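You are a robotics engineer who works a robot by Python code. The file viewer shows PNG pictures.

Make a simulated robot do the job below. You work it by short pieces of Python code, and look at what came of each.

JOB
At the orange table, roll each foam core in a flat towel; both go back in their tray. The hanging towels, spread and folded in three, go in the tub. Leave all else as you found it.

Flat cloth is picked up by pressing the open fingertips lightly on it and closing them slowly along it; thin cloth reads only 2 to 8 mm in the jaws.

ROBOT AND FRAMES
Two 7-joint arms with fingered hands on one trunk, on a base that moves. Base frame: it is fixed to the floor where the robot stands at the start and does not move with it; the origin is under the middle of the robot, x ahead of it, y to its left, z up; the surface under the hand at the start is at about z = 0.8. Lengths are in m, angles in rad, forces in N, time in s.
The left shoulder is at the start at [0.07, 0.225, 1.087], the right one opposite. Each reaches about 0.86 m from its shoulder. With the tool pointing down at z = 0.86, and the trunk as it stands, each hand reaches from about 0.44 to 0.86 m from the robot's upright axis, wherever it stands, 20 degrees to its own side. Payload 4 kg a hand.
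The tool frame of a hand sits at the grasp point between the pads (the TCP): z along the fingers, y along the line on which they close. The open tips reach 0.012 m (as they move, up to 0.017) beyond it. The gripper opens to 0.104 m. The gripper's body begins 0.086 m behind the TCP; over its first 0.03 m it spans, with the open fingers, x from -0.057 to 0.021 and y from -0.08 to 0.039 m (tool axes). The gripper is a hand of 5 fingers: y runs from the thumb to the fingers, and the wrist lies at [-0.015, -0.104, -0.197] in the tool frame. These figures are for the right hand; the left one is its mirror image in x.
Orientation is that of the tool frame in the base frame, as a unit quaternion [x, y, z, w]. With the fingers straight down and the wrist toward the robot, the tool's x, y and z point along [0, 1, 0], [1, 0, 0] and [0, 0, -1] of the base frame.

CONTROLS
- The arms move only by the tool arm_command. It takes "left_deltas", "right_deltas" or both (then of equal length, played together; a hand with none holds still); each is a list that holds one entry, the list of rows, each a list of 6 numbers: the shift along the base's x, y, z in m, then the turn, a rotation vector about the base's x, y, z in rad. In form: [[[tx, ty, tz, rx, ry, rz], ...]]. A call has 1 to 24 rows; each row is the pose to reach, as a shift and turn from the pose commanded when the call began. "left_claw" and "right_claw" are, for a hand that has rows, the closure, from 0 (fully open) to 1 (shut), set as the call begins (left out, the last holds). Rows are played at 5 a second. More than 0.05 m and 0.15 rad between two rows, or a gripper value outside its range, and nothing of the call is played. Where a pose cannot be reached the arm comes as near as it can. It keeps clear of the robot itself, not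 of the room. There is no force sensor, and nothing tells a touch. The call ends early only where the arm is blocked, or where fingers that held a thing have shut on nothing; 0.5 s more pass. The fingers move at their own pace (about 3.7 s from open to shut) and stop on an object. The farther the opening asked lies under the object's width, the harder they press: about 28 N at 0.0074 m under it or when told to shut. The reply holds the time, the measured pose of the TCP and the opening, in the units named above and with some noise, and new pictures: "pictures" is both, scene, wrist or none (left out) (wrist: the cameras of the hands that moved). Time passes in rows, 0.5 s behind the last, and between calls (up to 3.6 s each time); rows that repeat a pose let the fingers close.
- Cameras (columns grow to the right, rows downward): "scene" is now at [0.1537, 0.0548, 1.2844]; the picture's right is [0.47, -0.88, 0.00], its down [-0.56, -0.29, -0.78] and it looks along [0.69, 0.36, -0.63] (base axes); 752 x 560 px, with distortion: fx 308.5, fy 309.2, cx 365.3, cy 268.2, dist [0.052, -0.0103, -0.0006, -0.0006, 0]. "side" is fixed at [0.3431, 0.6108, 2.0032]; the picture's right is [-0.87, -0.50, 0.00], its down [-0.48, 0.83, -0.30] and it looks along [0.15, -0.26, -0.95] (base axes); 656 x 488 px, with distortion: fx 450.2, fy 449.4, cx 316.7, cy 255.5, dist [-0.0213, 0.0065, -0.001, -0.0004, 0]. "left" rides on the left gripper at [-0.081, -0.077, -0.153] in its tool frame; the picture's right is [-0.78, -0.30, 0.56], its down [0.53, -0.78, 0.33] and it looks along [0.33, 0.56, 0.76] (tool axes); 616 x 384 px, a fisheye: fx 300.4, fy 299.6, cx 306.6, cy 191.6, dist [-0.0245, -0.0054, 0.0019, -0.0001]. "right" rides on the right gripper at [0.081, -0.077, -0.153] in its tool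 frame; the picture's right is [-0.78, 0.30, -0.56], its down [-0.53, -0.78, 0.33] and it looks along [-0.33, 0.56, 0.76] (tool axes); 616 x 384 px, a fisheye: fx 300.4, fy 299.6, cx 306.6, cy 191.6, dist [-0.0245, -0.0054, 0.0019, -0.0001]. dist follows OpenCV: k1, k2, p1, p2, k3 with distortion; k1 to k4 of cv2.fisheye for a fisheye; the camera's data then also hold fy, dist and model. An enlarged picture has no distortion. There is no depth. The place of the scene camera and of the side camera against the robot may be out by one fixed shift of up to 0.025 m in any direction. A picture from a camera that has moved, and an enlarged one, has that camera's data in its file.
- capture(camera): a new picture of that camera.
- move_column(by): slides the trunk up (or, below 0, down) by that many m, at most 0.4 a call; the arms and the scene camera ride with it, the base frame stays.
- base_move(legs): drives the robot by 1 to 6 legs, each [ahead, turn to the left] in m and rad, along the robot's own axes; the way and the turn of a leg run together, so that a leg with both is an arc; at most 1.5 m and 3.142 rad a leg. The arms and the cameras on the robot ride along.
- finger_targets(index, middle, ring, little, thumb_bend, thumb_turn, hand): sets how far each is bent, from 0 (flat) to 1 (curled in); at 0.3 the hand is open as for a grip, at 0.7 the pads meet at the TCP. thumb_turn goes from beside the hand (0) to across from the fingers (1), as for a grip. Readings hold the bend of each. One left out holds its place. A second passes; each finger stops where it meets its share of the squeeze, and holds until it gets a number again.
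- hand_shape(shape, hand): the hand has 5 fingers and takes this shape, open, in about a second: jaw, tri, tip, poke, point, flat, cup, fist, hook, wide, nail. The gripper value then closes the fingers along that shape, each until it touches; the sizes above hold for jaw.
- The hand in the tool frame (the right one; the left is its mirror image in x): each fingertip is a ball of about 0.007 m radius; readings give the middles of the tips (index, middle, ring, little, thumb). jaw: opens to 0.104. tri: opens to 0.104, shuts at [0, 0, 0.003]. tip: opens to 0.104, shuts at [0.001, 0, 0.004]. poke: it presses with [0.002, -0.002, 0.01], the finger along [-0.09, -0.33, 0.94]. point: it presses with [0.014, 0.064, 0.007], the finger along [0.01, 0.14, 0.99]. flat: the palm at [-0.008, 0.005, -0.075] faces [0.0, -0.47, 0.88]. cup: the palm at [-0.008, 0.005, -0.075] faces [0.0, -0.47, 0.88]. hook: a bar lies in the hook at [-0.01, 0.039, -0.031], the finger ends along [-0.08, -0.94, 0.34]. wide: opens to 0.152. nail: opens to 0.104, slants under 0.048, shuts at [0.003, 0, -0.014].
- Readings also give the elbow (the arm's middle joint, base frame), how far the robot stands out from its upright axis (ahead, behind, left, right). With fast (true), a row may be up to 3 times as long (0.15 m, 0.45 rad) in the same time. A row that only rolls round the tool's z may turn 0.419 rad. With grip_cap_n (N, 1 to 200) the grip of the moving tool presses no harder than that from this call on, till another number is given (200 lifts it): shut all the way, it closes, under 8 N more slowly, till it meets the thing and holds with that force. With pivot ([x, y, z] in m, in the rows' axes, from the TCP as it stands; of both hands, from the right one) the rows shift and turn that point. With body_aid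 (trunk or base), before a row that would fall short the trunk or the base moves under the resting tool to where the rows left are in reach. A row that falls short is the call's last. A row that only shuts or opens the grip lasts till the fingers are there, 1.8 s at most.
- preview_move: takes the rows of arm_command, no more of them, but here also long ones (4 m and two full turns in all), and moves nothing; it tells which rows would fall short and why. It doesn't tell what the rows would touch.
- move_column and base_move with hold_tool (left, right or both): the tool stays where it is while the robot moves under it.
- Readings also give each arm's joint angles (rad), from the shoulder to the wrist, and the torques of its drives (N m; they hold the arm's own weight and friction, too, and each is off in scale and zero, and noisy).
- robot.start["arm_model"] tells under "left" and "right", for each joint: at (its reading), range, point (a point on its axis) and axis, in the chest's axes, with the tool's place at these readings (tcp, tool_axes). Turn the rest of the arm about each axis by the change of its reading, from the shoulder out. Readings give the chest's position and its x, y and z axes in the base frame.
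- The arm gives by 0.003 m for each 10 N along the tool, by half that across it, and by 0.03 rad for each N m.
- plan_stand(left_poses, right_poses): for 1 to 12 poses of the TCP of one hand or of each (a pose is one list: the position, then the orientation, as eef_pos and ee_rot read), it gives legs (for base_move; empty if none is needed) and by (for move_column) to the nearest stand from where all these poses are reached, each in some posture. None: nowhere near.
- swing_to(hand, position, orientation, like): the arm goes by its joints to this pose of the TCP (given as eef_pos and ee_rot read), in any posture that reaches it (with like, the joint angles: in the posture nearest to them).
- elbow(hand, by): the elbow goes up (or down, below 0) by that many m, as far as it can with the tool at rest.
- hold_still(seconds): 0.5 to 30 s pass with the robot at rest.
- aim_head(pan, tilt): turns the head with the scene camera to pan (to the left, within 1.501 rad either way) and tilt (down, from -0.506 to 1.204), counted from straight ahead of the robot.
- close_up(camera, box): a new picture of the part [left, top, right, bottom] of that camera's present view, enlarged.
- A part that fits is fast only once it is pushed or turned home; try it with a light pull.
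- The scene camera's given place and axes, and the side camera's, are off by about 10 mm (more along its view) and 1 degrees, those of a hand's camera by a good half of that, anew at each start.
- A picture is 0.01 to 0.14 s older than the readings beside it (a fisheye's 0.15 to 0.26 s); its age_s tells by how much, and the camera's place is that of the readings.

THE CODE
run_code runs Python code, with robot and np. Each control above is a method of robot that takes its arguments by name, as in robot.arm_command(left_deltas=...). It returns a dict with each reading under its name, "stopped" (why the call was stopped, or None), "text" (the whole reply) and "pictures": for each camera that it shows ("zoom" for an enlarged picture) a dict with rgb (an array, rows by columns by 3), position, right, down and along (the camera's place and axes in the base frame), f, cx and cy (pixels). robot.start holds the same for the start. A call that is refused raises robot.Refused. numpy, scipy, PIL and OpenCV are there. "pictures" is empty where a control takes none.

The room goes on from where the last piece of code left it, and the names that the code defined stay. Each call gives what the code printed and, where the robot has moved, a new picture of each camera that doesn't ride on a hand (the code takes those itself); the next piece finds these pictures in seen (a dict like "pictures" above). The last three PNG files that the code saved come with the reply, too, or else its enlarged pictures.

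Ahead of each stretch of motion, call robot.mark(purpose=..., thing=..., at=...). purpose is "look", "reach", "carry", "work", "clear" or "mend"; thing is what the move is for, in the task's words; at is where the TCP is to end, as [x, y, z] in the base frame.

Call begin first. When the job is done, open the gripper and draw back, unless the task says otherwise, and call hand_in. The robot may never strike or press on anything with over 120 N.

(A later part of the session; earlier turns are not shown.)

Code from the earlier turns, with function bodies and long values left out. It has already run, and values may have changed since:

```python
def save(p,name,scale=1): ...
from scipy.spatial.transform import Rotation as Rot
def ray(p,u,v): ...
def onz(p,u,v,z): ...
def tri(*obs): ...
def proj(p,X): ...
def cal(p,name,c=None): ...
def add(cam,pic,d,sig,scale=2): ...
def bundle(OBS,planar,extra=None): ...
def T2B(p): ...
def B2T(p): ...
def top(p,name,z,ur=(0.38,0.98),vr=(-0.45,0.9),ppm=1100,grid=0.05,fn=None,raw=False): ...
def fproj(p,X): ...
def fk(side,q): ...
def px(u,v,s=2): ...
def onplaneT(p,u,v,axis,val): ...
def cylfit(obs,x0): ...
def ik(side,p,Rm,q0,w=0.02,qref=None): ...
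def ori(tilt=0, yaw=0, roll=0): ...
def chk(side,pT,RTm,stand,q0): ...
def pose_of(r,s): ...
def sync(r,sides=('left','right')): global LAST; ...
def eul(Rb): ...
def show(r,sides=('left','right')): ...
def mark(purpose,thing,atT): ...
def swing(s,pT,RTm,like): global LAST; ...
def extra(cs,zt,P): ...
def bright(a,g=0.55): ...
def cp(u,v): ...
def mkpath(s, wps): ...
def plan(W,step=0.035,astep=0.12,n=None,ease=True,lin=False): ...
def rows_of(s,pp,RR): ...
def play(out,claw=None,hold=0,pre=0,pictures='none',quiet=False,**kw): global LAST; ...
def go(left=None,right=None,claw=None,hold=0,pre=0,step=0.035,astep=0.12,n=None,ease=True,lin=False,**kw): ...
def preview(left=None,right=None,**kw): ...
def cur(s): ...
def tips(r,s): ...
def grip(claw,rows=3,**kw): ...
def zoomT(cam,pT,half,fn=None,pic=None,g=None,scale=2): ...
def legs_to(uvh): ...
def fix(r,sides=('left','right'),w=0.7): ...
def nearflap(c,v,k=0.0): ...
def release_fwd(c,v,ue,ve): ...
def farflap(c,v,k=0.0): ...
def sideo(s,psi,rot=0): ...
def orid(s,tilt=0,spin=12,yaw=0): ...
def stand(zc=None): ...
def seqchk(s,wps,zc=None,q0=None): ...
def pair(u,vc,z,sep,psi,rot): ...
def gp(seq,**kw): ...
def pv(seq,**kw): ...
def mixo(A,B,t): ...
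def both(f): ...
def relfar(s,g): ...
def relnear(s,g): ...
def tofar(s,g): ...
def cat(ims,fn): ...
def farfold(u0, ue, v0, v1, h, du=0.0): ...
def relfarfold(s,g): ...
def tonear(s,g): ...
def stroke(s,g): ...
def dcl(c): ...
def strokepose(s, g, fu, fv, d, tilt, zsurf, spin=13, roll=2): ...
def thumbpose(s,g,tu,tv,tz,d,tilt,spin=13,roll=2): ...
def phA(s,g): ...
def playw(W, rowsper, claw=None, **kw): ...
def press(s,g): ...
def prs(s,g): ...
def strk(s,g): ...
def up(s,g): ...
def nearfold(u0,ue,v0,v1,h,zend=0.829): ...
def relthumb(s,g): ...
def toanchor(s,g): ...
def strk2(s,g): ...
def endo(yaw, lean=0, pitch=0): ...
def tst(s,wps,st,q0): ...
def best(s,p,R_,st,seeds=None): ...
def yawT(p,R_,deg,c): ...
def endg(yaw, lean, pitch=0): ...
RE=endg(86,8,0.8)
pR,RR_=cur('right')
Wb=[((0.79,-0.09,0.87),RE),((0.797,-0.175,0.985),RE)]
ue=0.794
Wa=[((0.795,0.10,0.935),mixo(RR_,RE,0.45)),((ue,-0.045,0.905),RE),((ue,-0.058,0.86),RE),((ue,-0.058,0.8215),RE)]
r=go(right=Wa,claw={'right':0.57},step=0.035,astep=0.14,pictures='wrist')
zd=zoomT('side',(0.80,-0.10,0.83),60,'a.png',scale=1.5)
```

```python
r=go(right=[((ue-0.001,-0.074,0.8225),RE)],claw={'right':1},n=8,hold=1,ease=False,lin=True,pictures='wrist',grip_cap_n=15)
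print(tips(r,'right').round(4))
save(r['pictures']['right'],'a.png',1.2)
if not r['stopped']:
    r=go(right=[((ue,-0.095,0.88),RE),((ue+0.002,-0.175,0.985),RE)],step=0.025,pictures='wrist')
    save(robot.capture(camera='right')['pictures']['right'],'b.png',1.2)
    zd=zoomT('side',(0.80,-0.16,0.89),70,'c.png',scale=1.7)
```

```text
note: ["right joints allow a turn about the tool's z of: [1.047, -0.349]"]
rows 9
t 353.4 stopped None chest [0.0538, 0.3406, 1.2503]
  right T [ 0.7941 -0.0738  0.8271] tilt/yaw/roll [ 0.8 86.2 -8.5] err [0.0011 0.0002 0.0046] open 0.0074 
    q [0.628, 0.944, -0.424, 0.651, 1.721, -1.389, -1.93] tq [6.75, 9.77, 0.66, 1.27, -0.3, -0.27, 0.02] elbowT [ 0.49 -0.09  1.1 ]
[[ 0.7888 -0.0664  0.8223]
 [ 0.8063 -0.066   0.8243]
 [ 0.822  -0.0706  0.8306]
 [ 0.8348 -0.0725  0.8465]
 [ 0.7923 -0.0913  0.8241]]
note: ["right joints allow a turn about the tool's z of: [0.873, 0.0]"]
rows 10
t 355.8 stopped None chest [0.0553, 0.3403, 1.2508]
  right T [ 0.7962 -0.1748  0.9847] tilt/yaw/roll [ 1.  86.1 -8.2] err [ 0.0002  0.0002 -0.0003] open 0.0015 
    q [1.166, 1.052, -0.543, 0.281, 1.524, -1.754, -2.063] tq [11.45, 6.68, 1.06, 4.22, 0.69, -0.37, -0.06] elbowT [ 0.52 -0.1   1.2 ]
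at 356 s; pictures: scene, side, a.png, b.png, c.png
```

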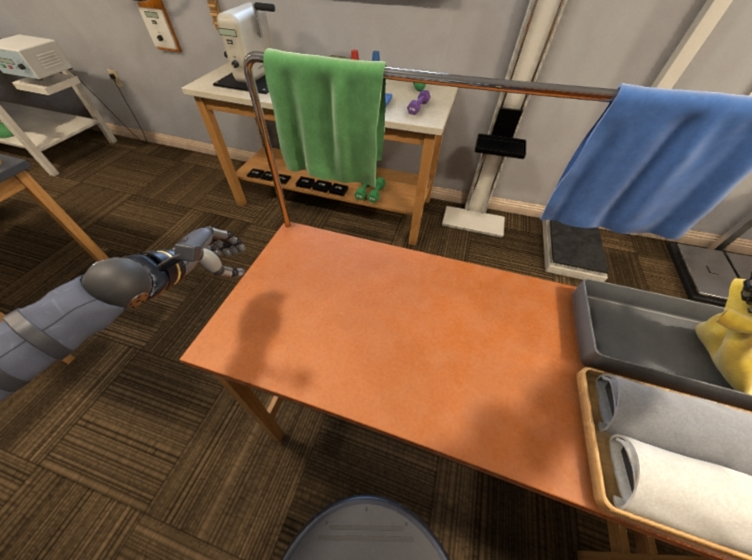

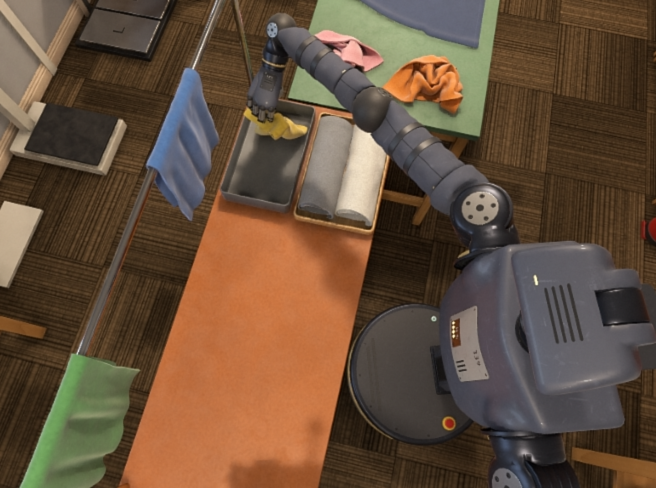

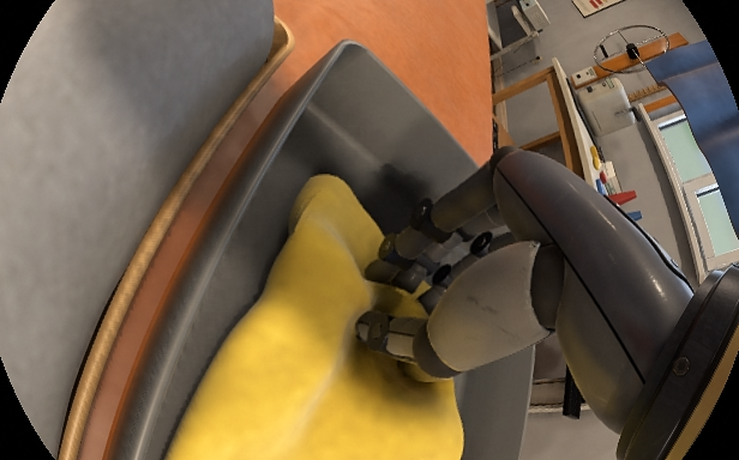

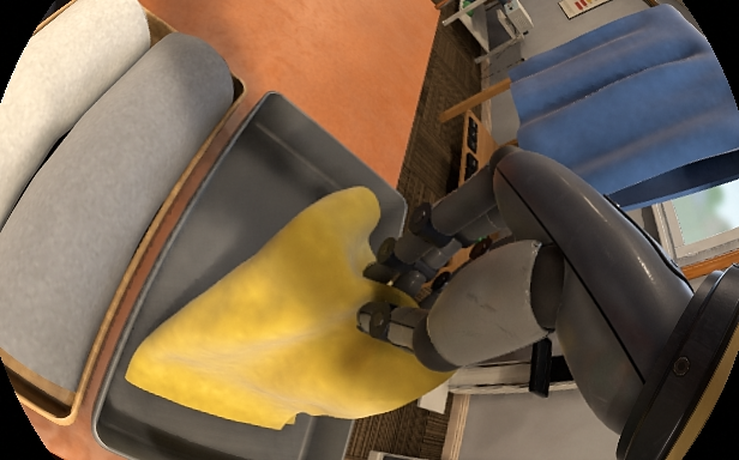

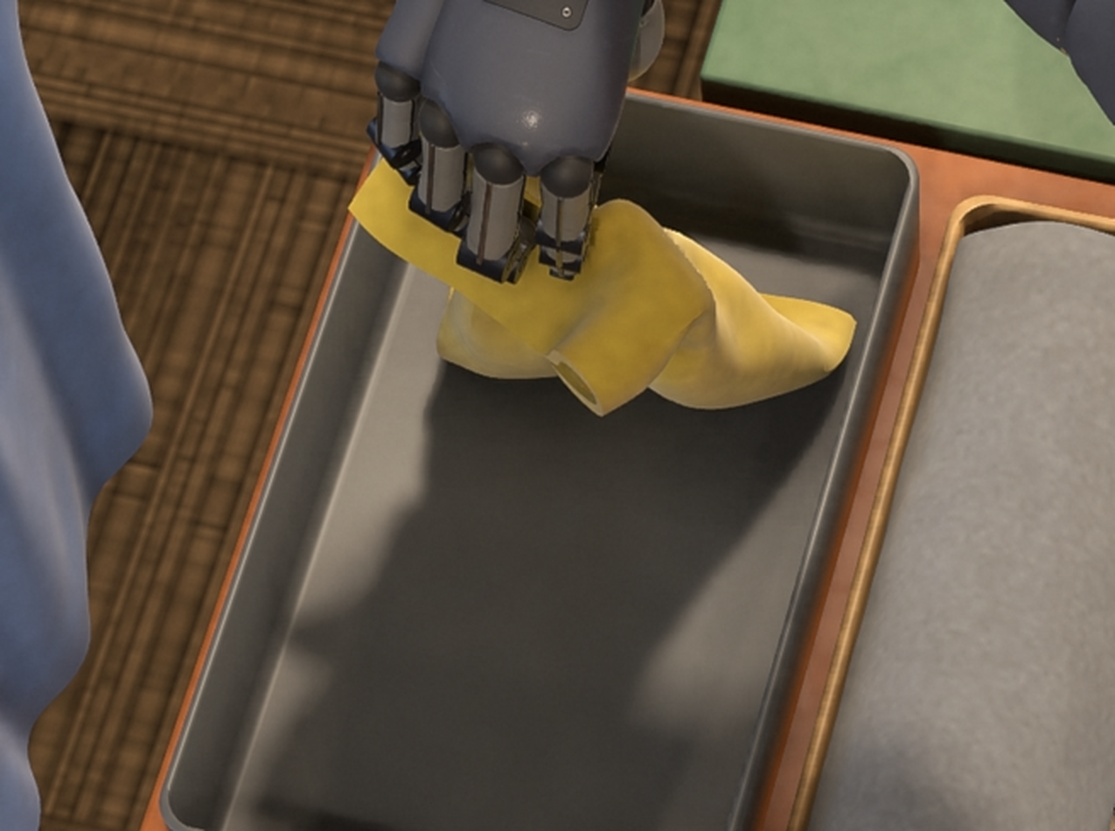

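```python
mark('look','folded yellow towel, its underside',cur('right')[0])
r=robot.aim_head(pan=-0.62,tilt=0.80);LAST=r
zs_=zoomT('scene',(0.80,-0.19,0.90),75,'c.png',scale=1.8,g=0.9)
zd=zoomT('side',(0.80,-0.19,0.89),45,'a.png',scale=1.7,g=0.9)
zr=zoomT('right',(0.80,-0.19,0.91),130,'b.png',scale=1.6,g=0.9)
```

```text
at 357 s; pictures: scene, side, c.png, a.png, b.png
```

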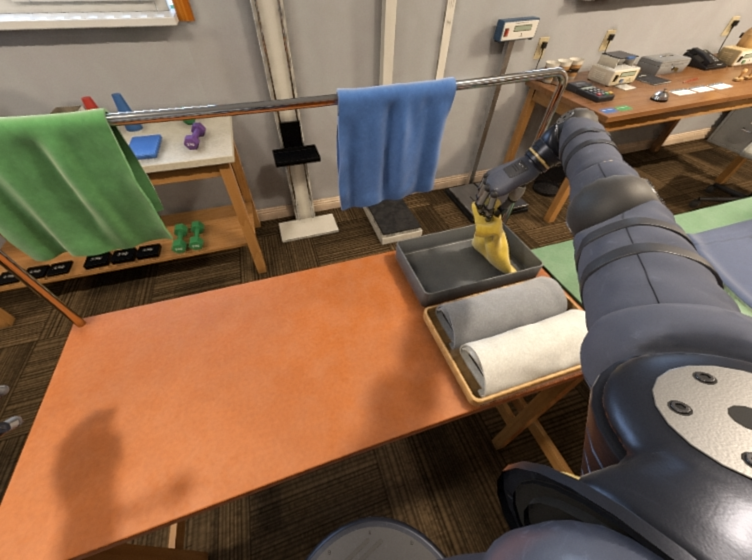

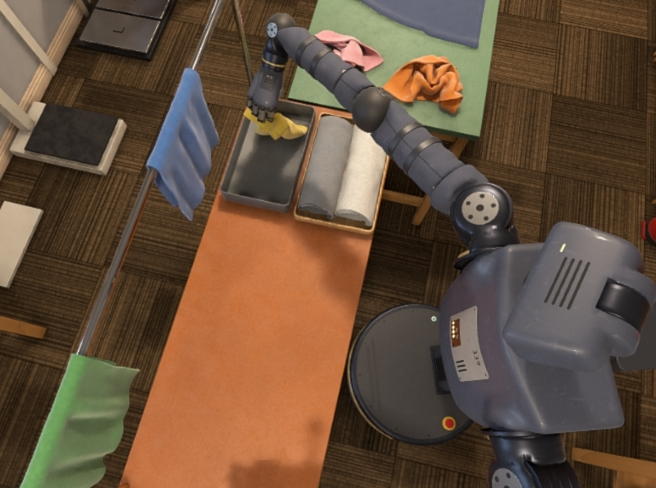

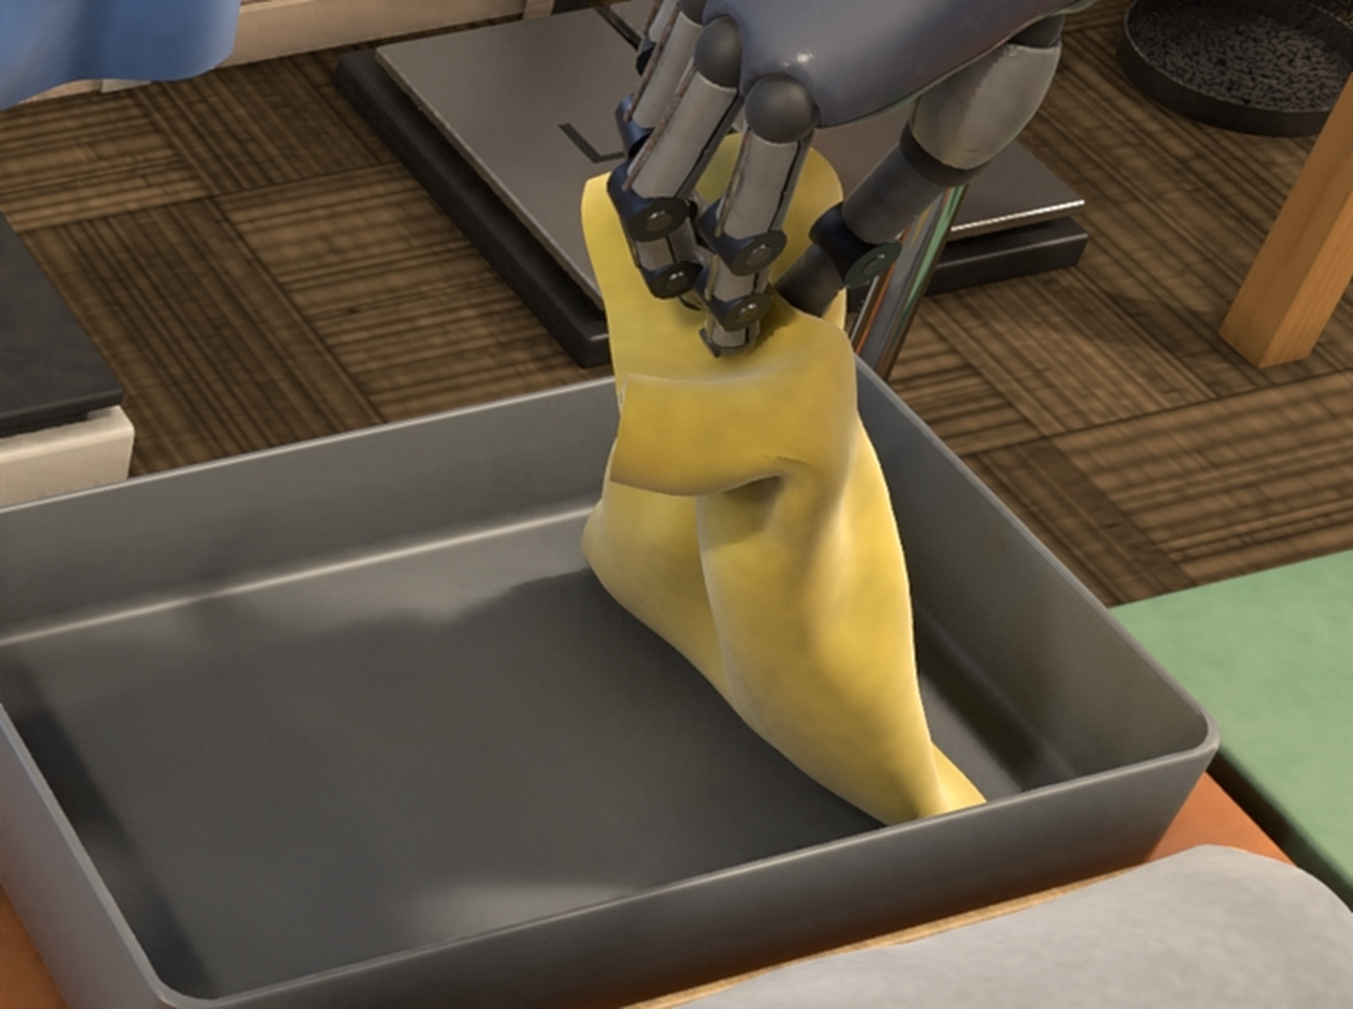

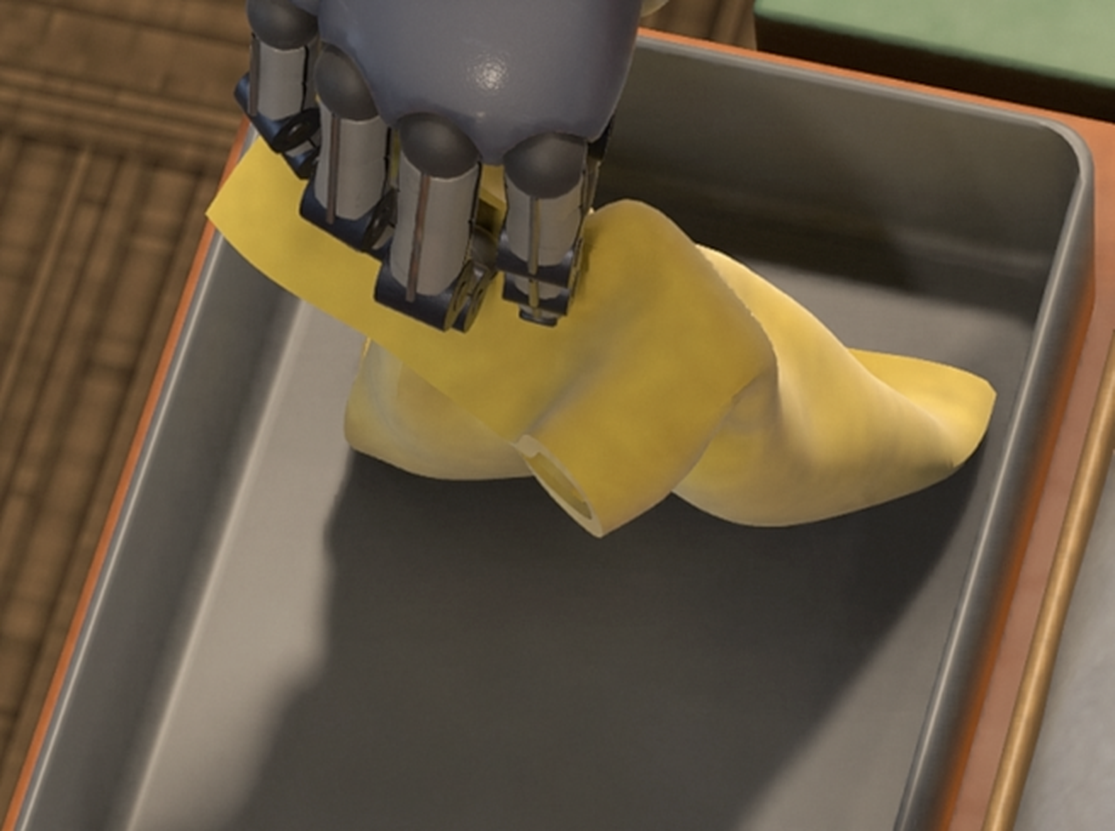

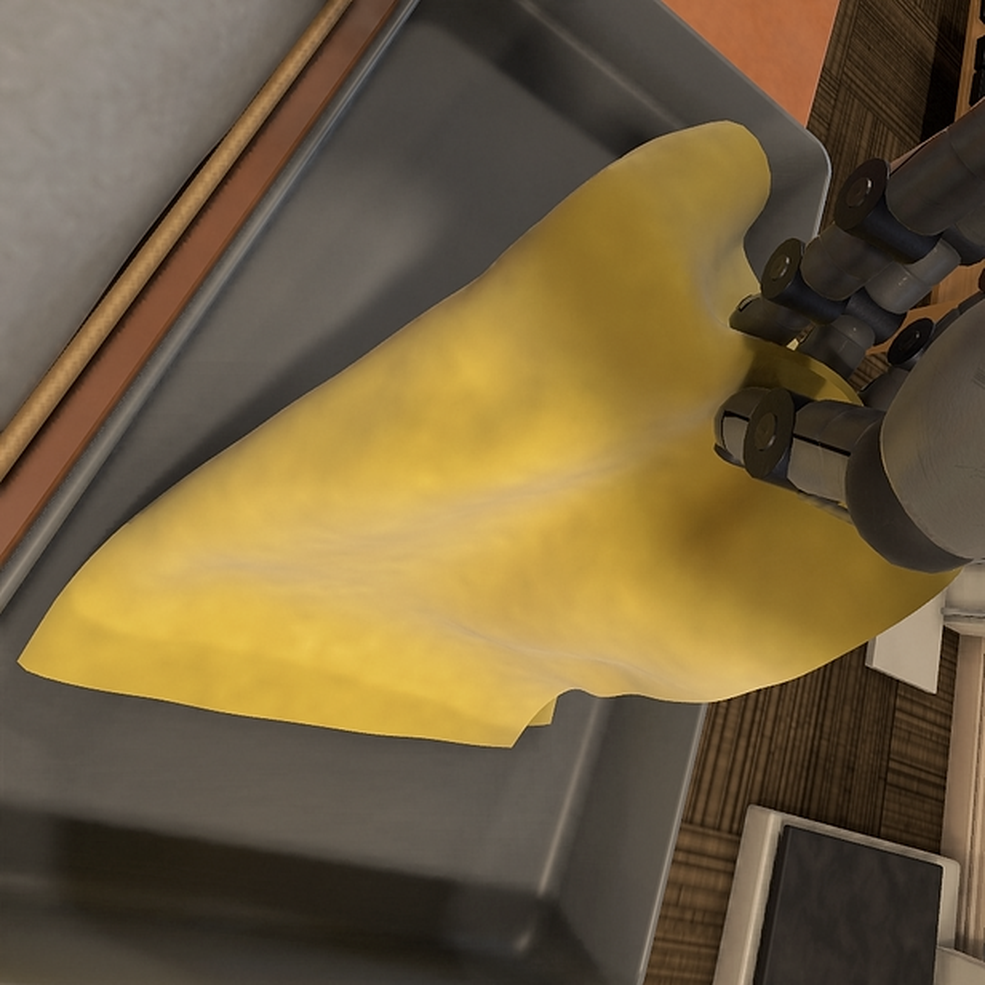

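```python
print(cur('right'),cur('left'))
zoomT('scene',(0.80,-0.17,0.88),110,'a.png',scale=1)
zoomT('side',(0.80,-0.17,0.88),90,'b.png',scale=1)
pr=robot.capture(camera='right')['pictures']['right'];save(bright(pr['rgb'],1.0) if False else pr,'c.png',2)
```

```text
(array([ 0.796, -0.175,  0.985]), array([[-0.9879,  0.0678,  0.1398],
       [ 0.0691,  0.9976,  0.0042],
       [-0.1392,  0.0138, -0.9902]])) (array([0.6299, 0.7461, 0.9615]), array([[-0.3214,  0.8357,  0.4454],
       [ 0.8121,  0.4851, -0.3242],
       [-0.487 ,  0.2576, -0.8346]]))
at 357 s; pictures: a.png, b.png, c.png
```

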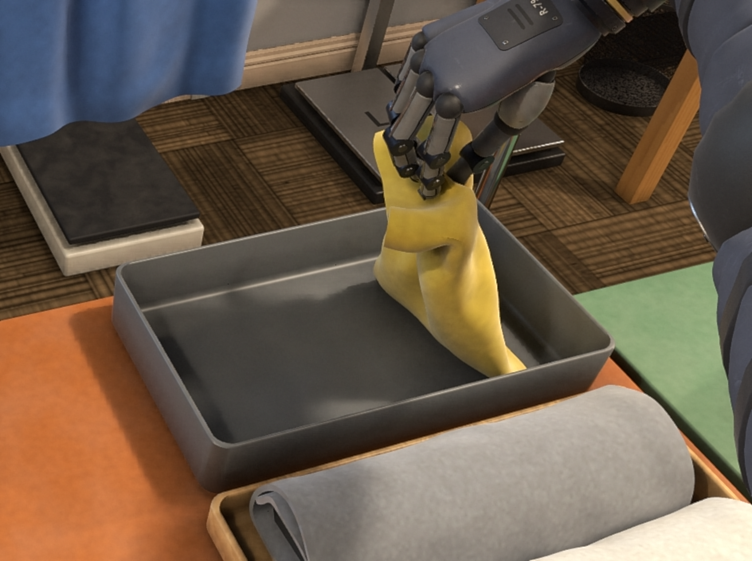

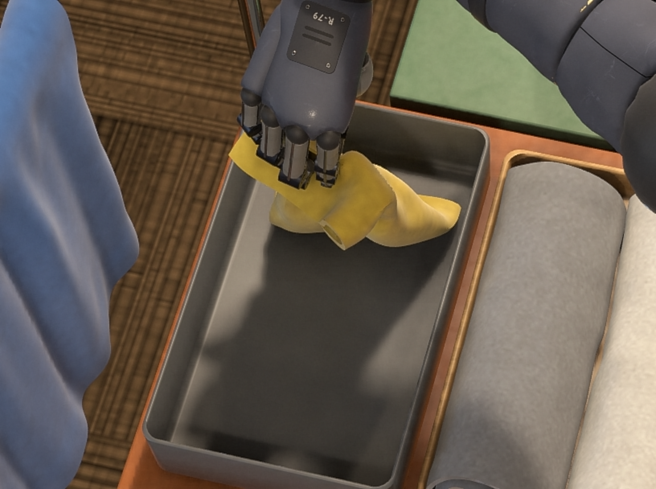

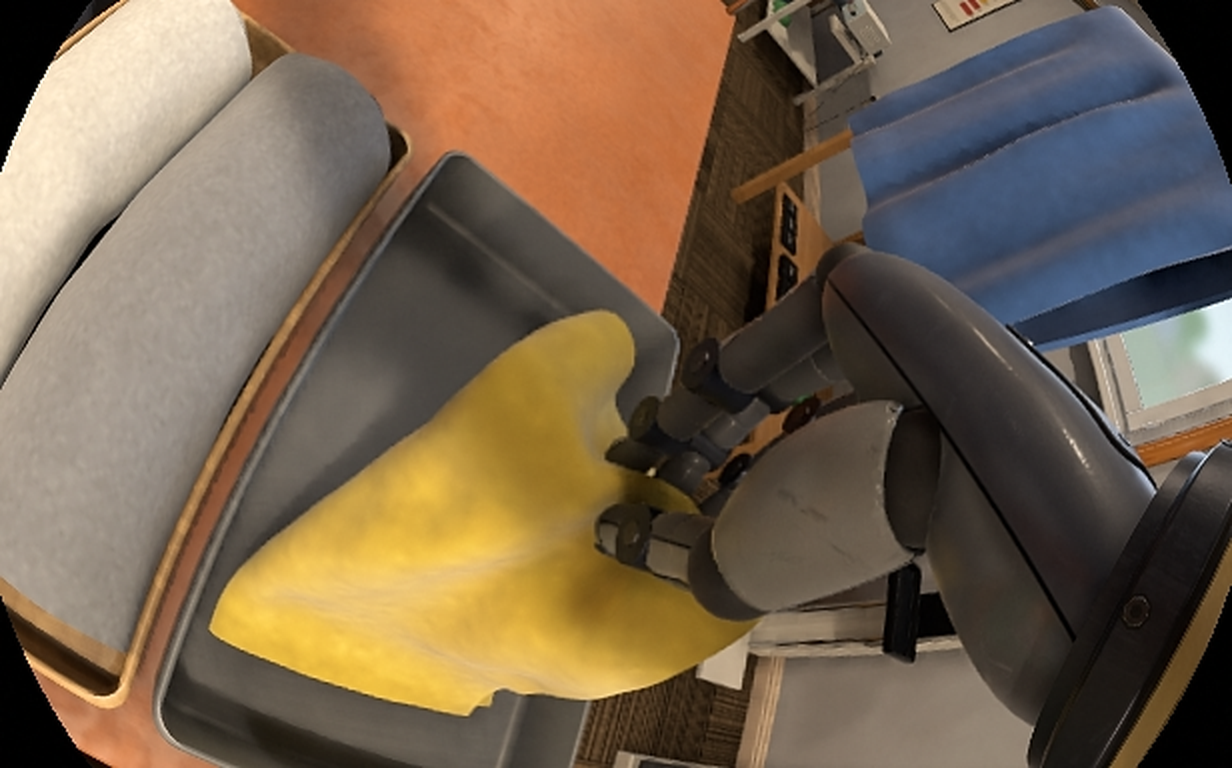

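```python
mark('mend','yellow towel',(0.795,-0.08,0.828))
r=go(right=[((0.788,-0.158,0.955),RE),((0.780,-0.135,0.915),RE)],step=0.018,pictures='wrist')
save(r['pictures']['right'],'c.png',2)
zoomT('scene',(0.80,-0.17,0.86),100,'a.png',scale=1)
zoomT('side',(0.80,-0.17,0.86),80,'b.png',scale=1)
```

```text
note: ["right joints allow a turn about the tool's z of: [1.047, -0.349]"]
rows 7
t 359.2 stopped None chest [0.0554, 0.3401, 1.2496]
  right T [ 0.7801 -0.1355  0.9151] tilt/yaw/roll [ 0.9 86.1 -8. ] err [ 0.0001 -0.0005  0.0001] open 0.0015 
    q [0.674, 1.126, -0.429, 0.709, 1.799, -1.546, -1.894] tq [9.83, 13.1, 4.17, 1.99, 0.77, -0.34, -0.07] elbowT [ 0.47 -0.13  1.14]
at 359 s; pictures: scene, side, c.png, a.png, b.png
```

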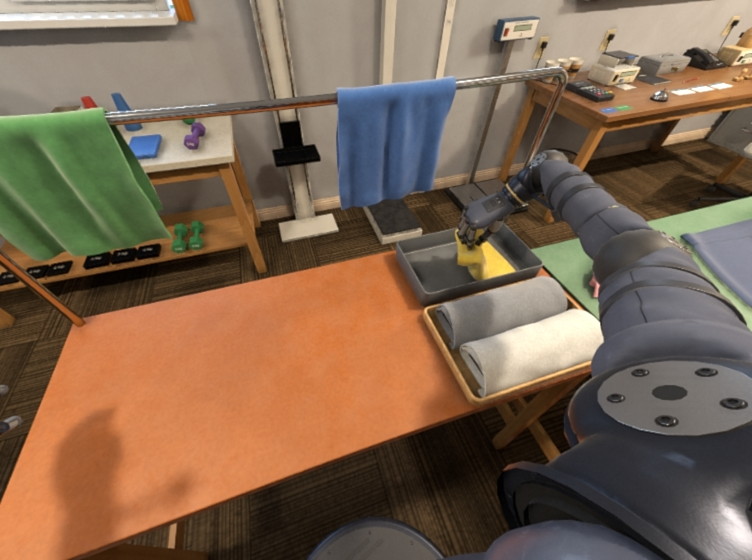

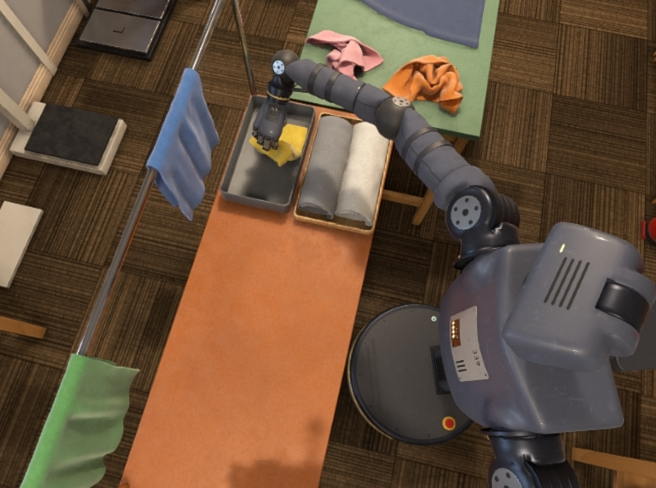

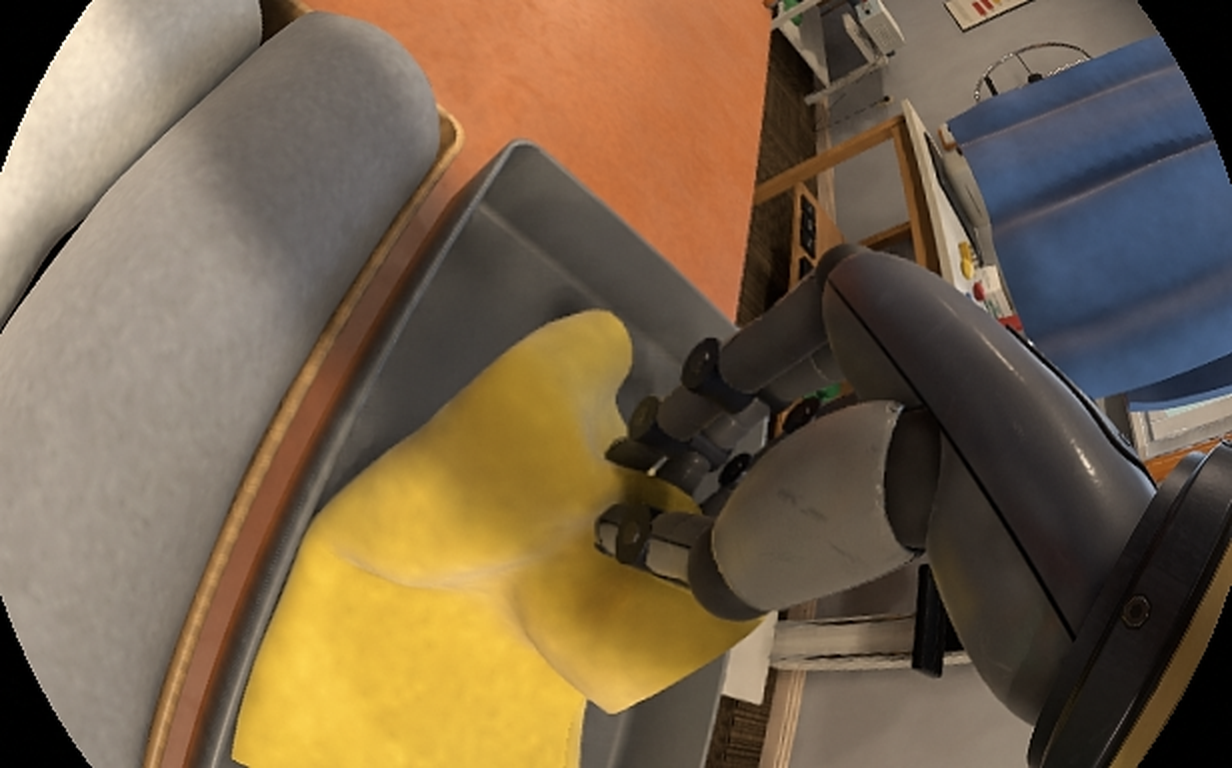

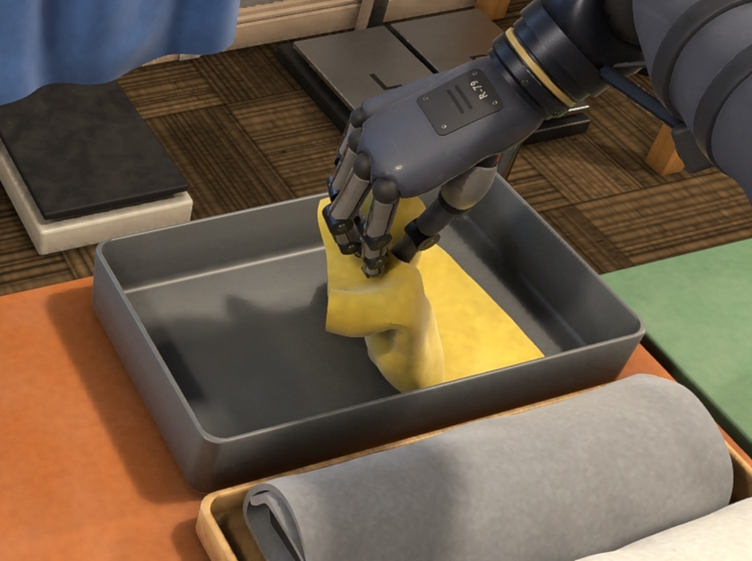

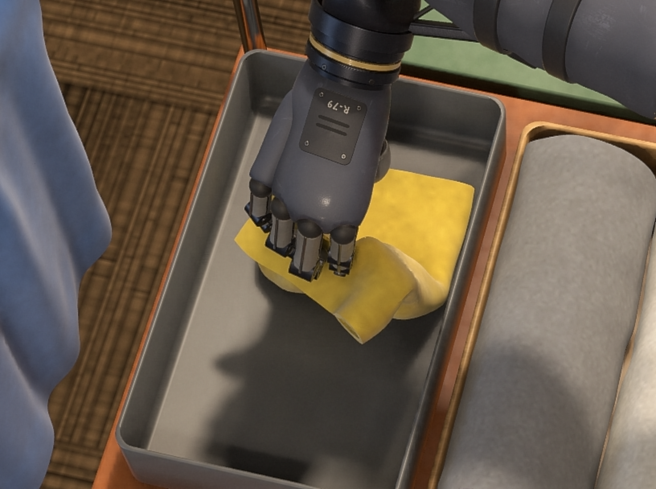

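```python
r=go(right=[((0.783,-0.105,0.880),RE),((0.787,-0.082,0.852),RE)],step=0.018,pictures='wrist')
save(r['pictures']['right'],'c.png',2)
zoomT('scene',(0.80,-0.14,0.84),90,'a.png',scale=1)
zoomT('side',(0.80,-0.14,0.84),70,'b.png',scale=1)
```

```text
note: ["right joints allow a turn about the tool's z of: [1.047, -0.524]"]
rows 7
t 361.1 stopped None chest [0.0554, 0.3402, 1.2496]
  right T [ 0.7873 -0.0824  0.8513] tilt/yaw/roll [ 0.9 86.1 -8. ] err [ 0.0003 -0.0004 -0.0007] open 0.0015 
    q [0.583, 1.021, -0.426, 0.764, 1.778, -1.401, -1.864] tq [9.58, 13.47, 4.1, 3.41, 0.78, -0.16, -0.03] elbowT [ 0.47 -0.11  1.11]
at 361 s; pictures: scene, side, c.png, a.png, b.png
```

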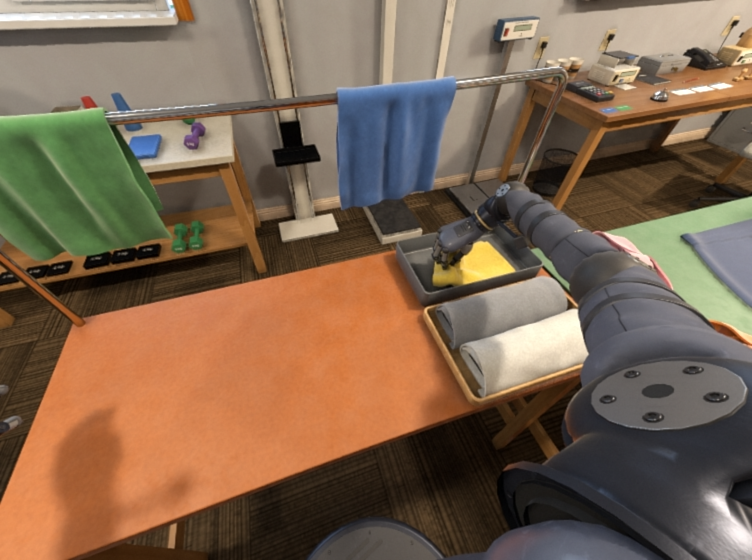

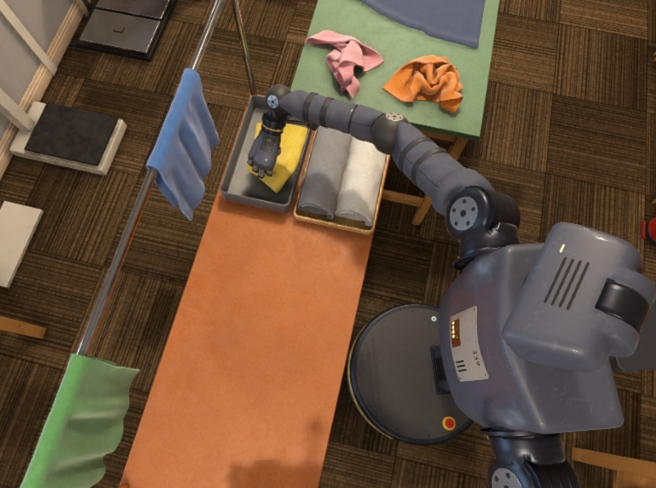

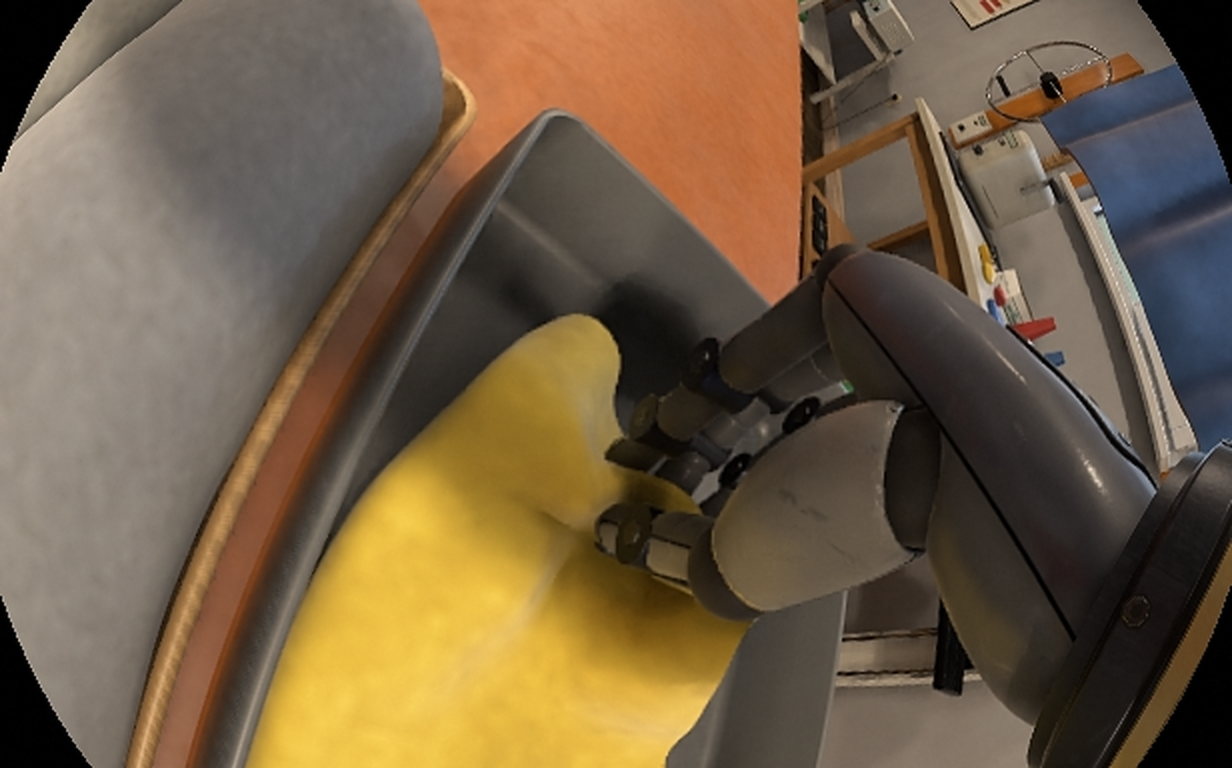

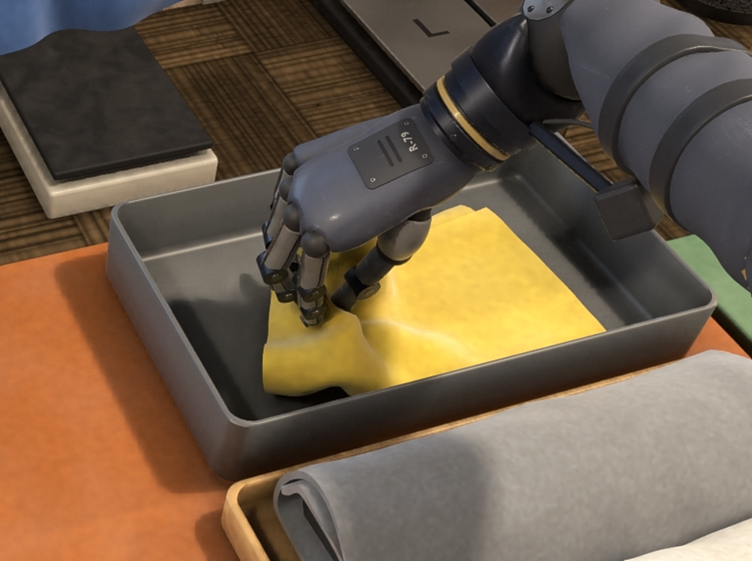

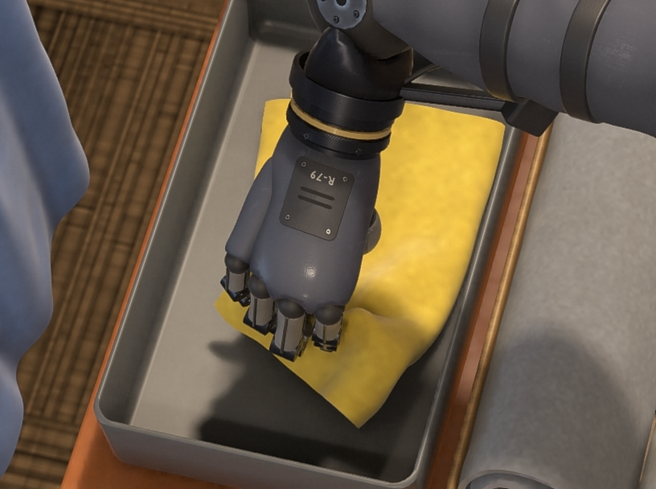

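```python
r=go(right=[((0.792,-0.071,0.8265),RE)],n=4)
if not r['stopped']:
    mark('clear','yellow towel',(0.775,-0.075,0.93))
    r=go(right=[((0.793,-0.056,0.8255),RE)],claw={'right':0.56},n=8,hold=1,lin=True,ease=False)
    print(tips(r,'right').round(3))
    r=go(right=[((0.792,-0.058,0.86),RE),((0.775,-0.075,0.93),RE)],pictures='wrist')
    save(r['pictures']['right'],'c.png',2)
zoomT('scene',(0.80,-0.14,0.84),90,'a.png',scale=1)
zoomT('side',(0.80,-0.14,0.84),70,'b.png',scale=1)
```

```text
note: ["right joints allow a turn about the tool's z of: [1.047, -0.349]"]
rows 4
t 362.4 stopped None chest [0.0541, 0.3404, 1.2497]
  right T [ 0.792  -0.0713  0.8294] tilt/yaw/roll [ 0.7 86.  -8.2] err [ 0.     -0.0003  0.0029] open 0.0 
    q [0.609, 0.963, -0.44, 0.696, 1.747, -1.377, -1.901] tq [8.28, 10.68, 2.6, 2.86, 0.38, 0.1, -0.1] elbowT [ 0.48 -0.1   1.1 ]
note: ["right joints allow a turn about the tool's z of: [0.873, -0.524]"]
rows 9
t 364.8 stopped None chest [0.0546, 0.3404, 1.2496]
  right T [ 0.7934 -0.0555  0.827 ] tilt/yaw/roll [ 0.9 86.1 -8.2] err [0.0004 0.0005 0.0015] open 0.0295 
    q [0.585, 0.958, -0.436, 0.754, 1.744, -1.351, -1.855] tq [8.96, 11.82, 2.92, 2.42, 0.34, -0.1, -0.05] elbowT [ 0.48 -0.1   1.1 ]
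[[ 0.79  -0.031  0.823]
 [ 0.807 -0.036  0.825]
 [ 0.821 -0.039  0.831]
 [ 0.835 -0.038  0.845]
 [ 0.792 -0.072  0.824]]
note: ["right joints allow a turn about the tool's z of: [1.745, -1.571]"]
rows 6
t 366.4 stopped None chest [0.0552, 0.34, 1.2499]
  right T [ 0.7745 -0.0752  0.9305] tilt/yaw/roll [ 0.9 86.1 -8. ] err [-0.0005 -0.0002  0.0005] open 0.0459 
    q [0.494, 1.189, -0.37, 1.056, 1.869, -1.417, -1.66] tq [9.57, 13.67, 5.28, 2.6, 0.69, -0.17, -0.05] elbowT [ 0.45 -0.15  1.14]
at 366 s; pictures: scene, side, c.png, a.png, b.png
```

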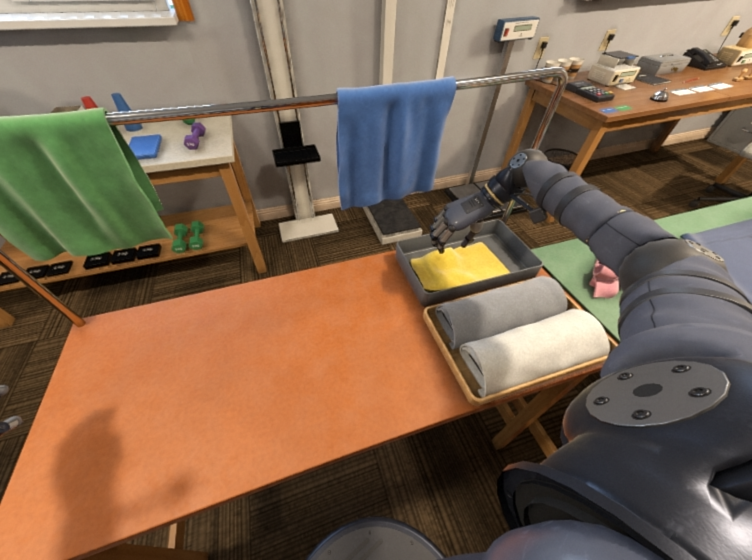

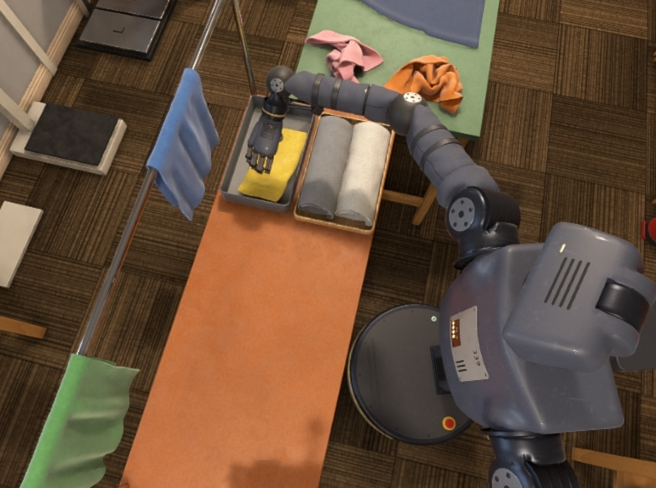

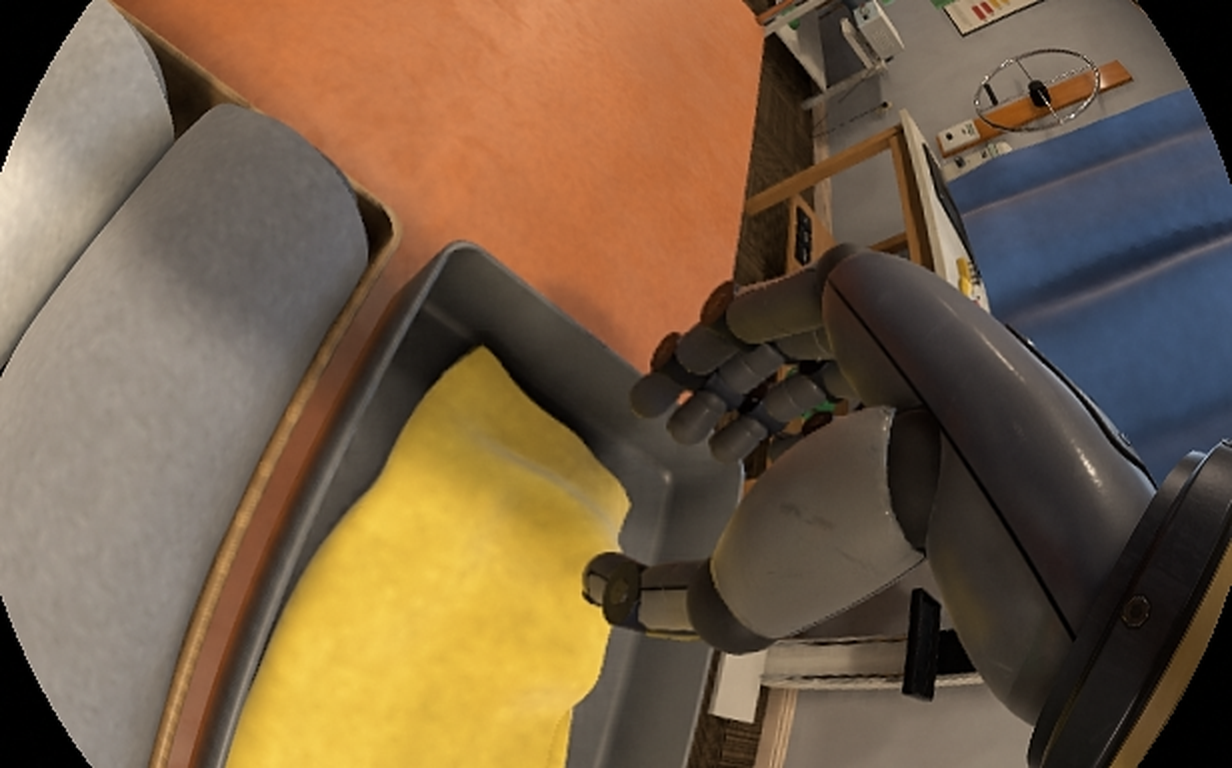

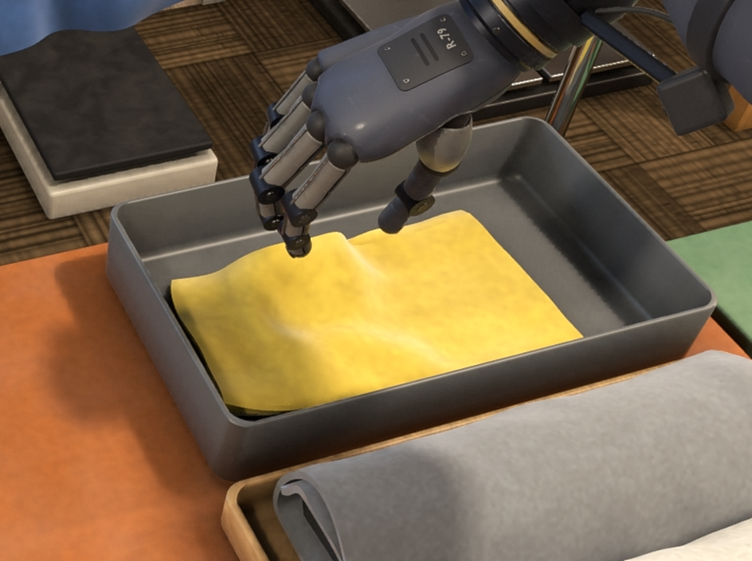

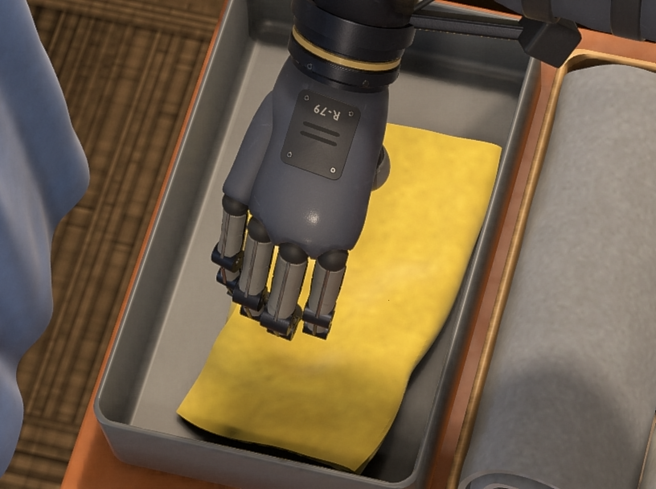

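```python
z1=zoomT('scene',(0.80,-0.10,0.82),55,'a.png',scale=1.5,g=None)
z2=zoomT('side',(0.80,-0.12,0.82),55)
z3=zoomT('right',(0.80,-0.07,0.82),130,'c.png',scale=2)
def topz(z,cam,zz,fn=None,ur=(0.68,0.93),vr=(-0.34,0.04),ppm=2200):
    return top(z,cam,zz,ur,vr,ppm,0.02,fn)
print(z2.keys())
try:
    i1=topz(z2,'side',0.815);i1.save('b.png')
except Exception as e: print(e)
```

```text
dict_keys(['position', 'right', 'down', 'along', 'f', 'cx', 'cy', 'age_s', 'rgb'])
at 366 s; pictures: a.png, c.png, b.png
```

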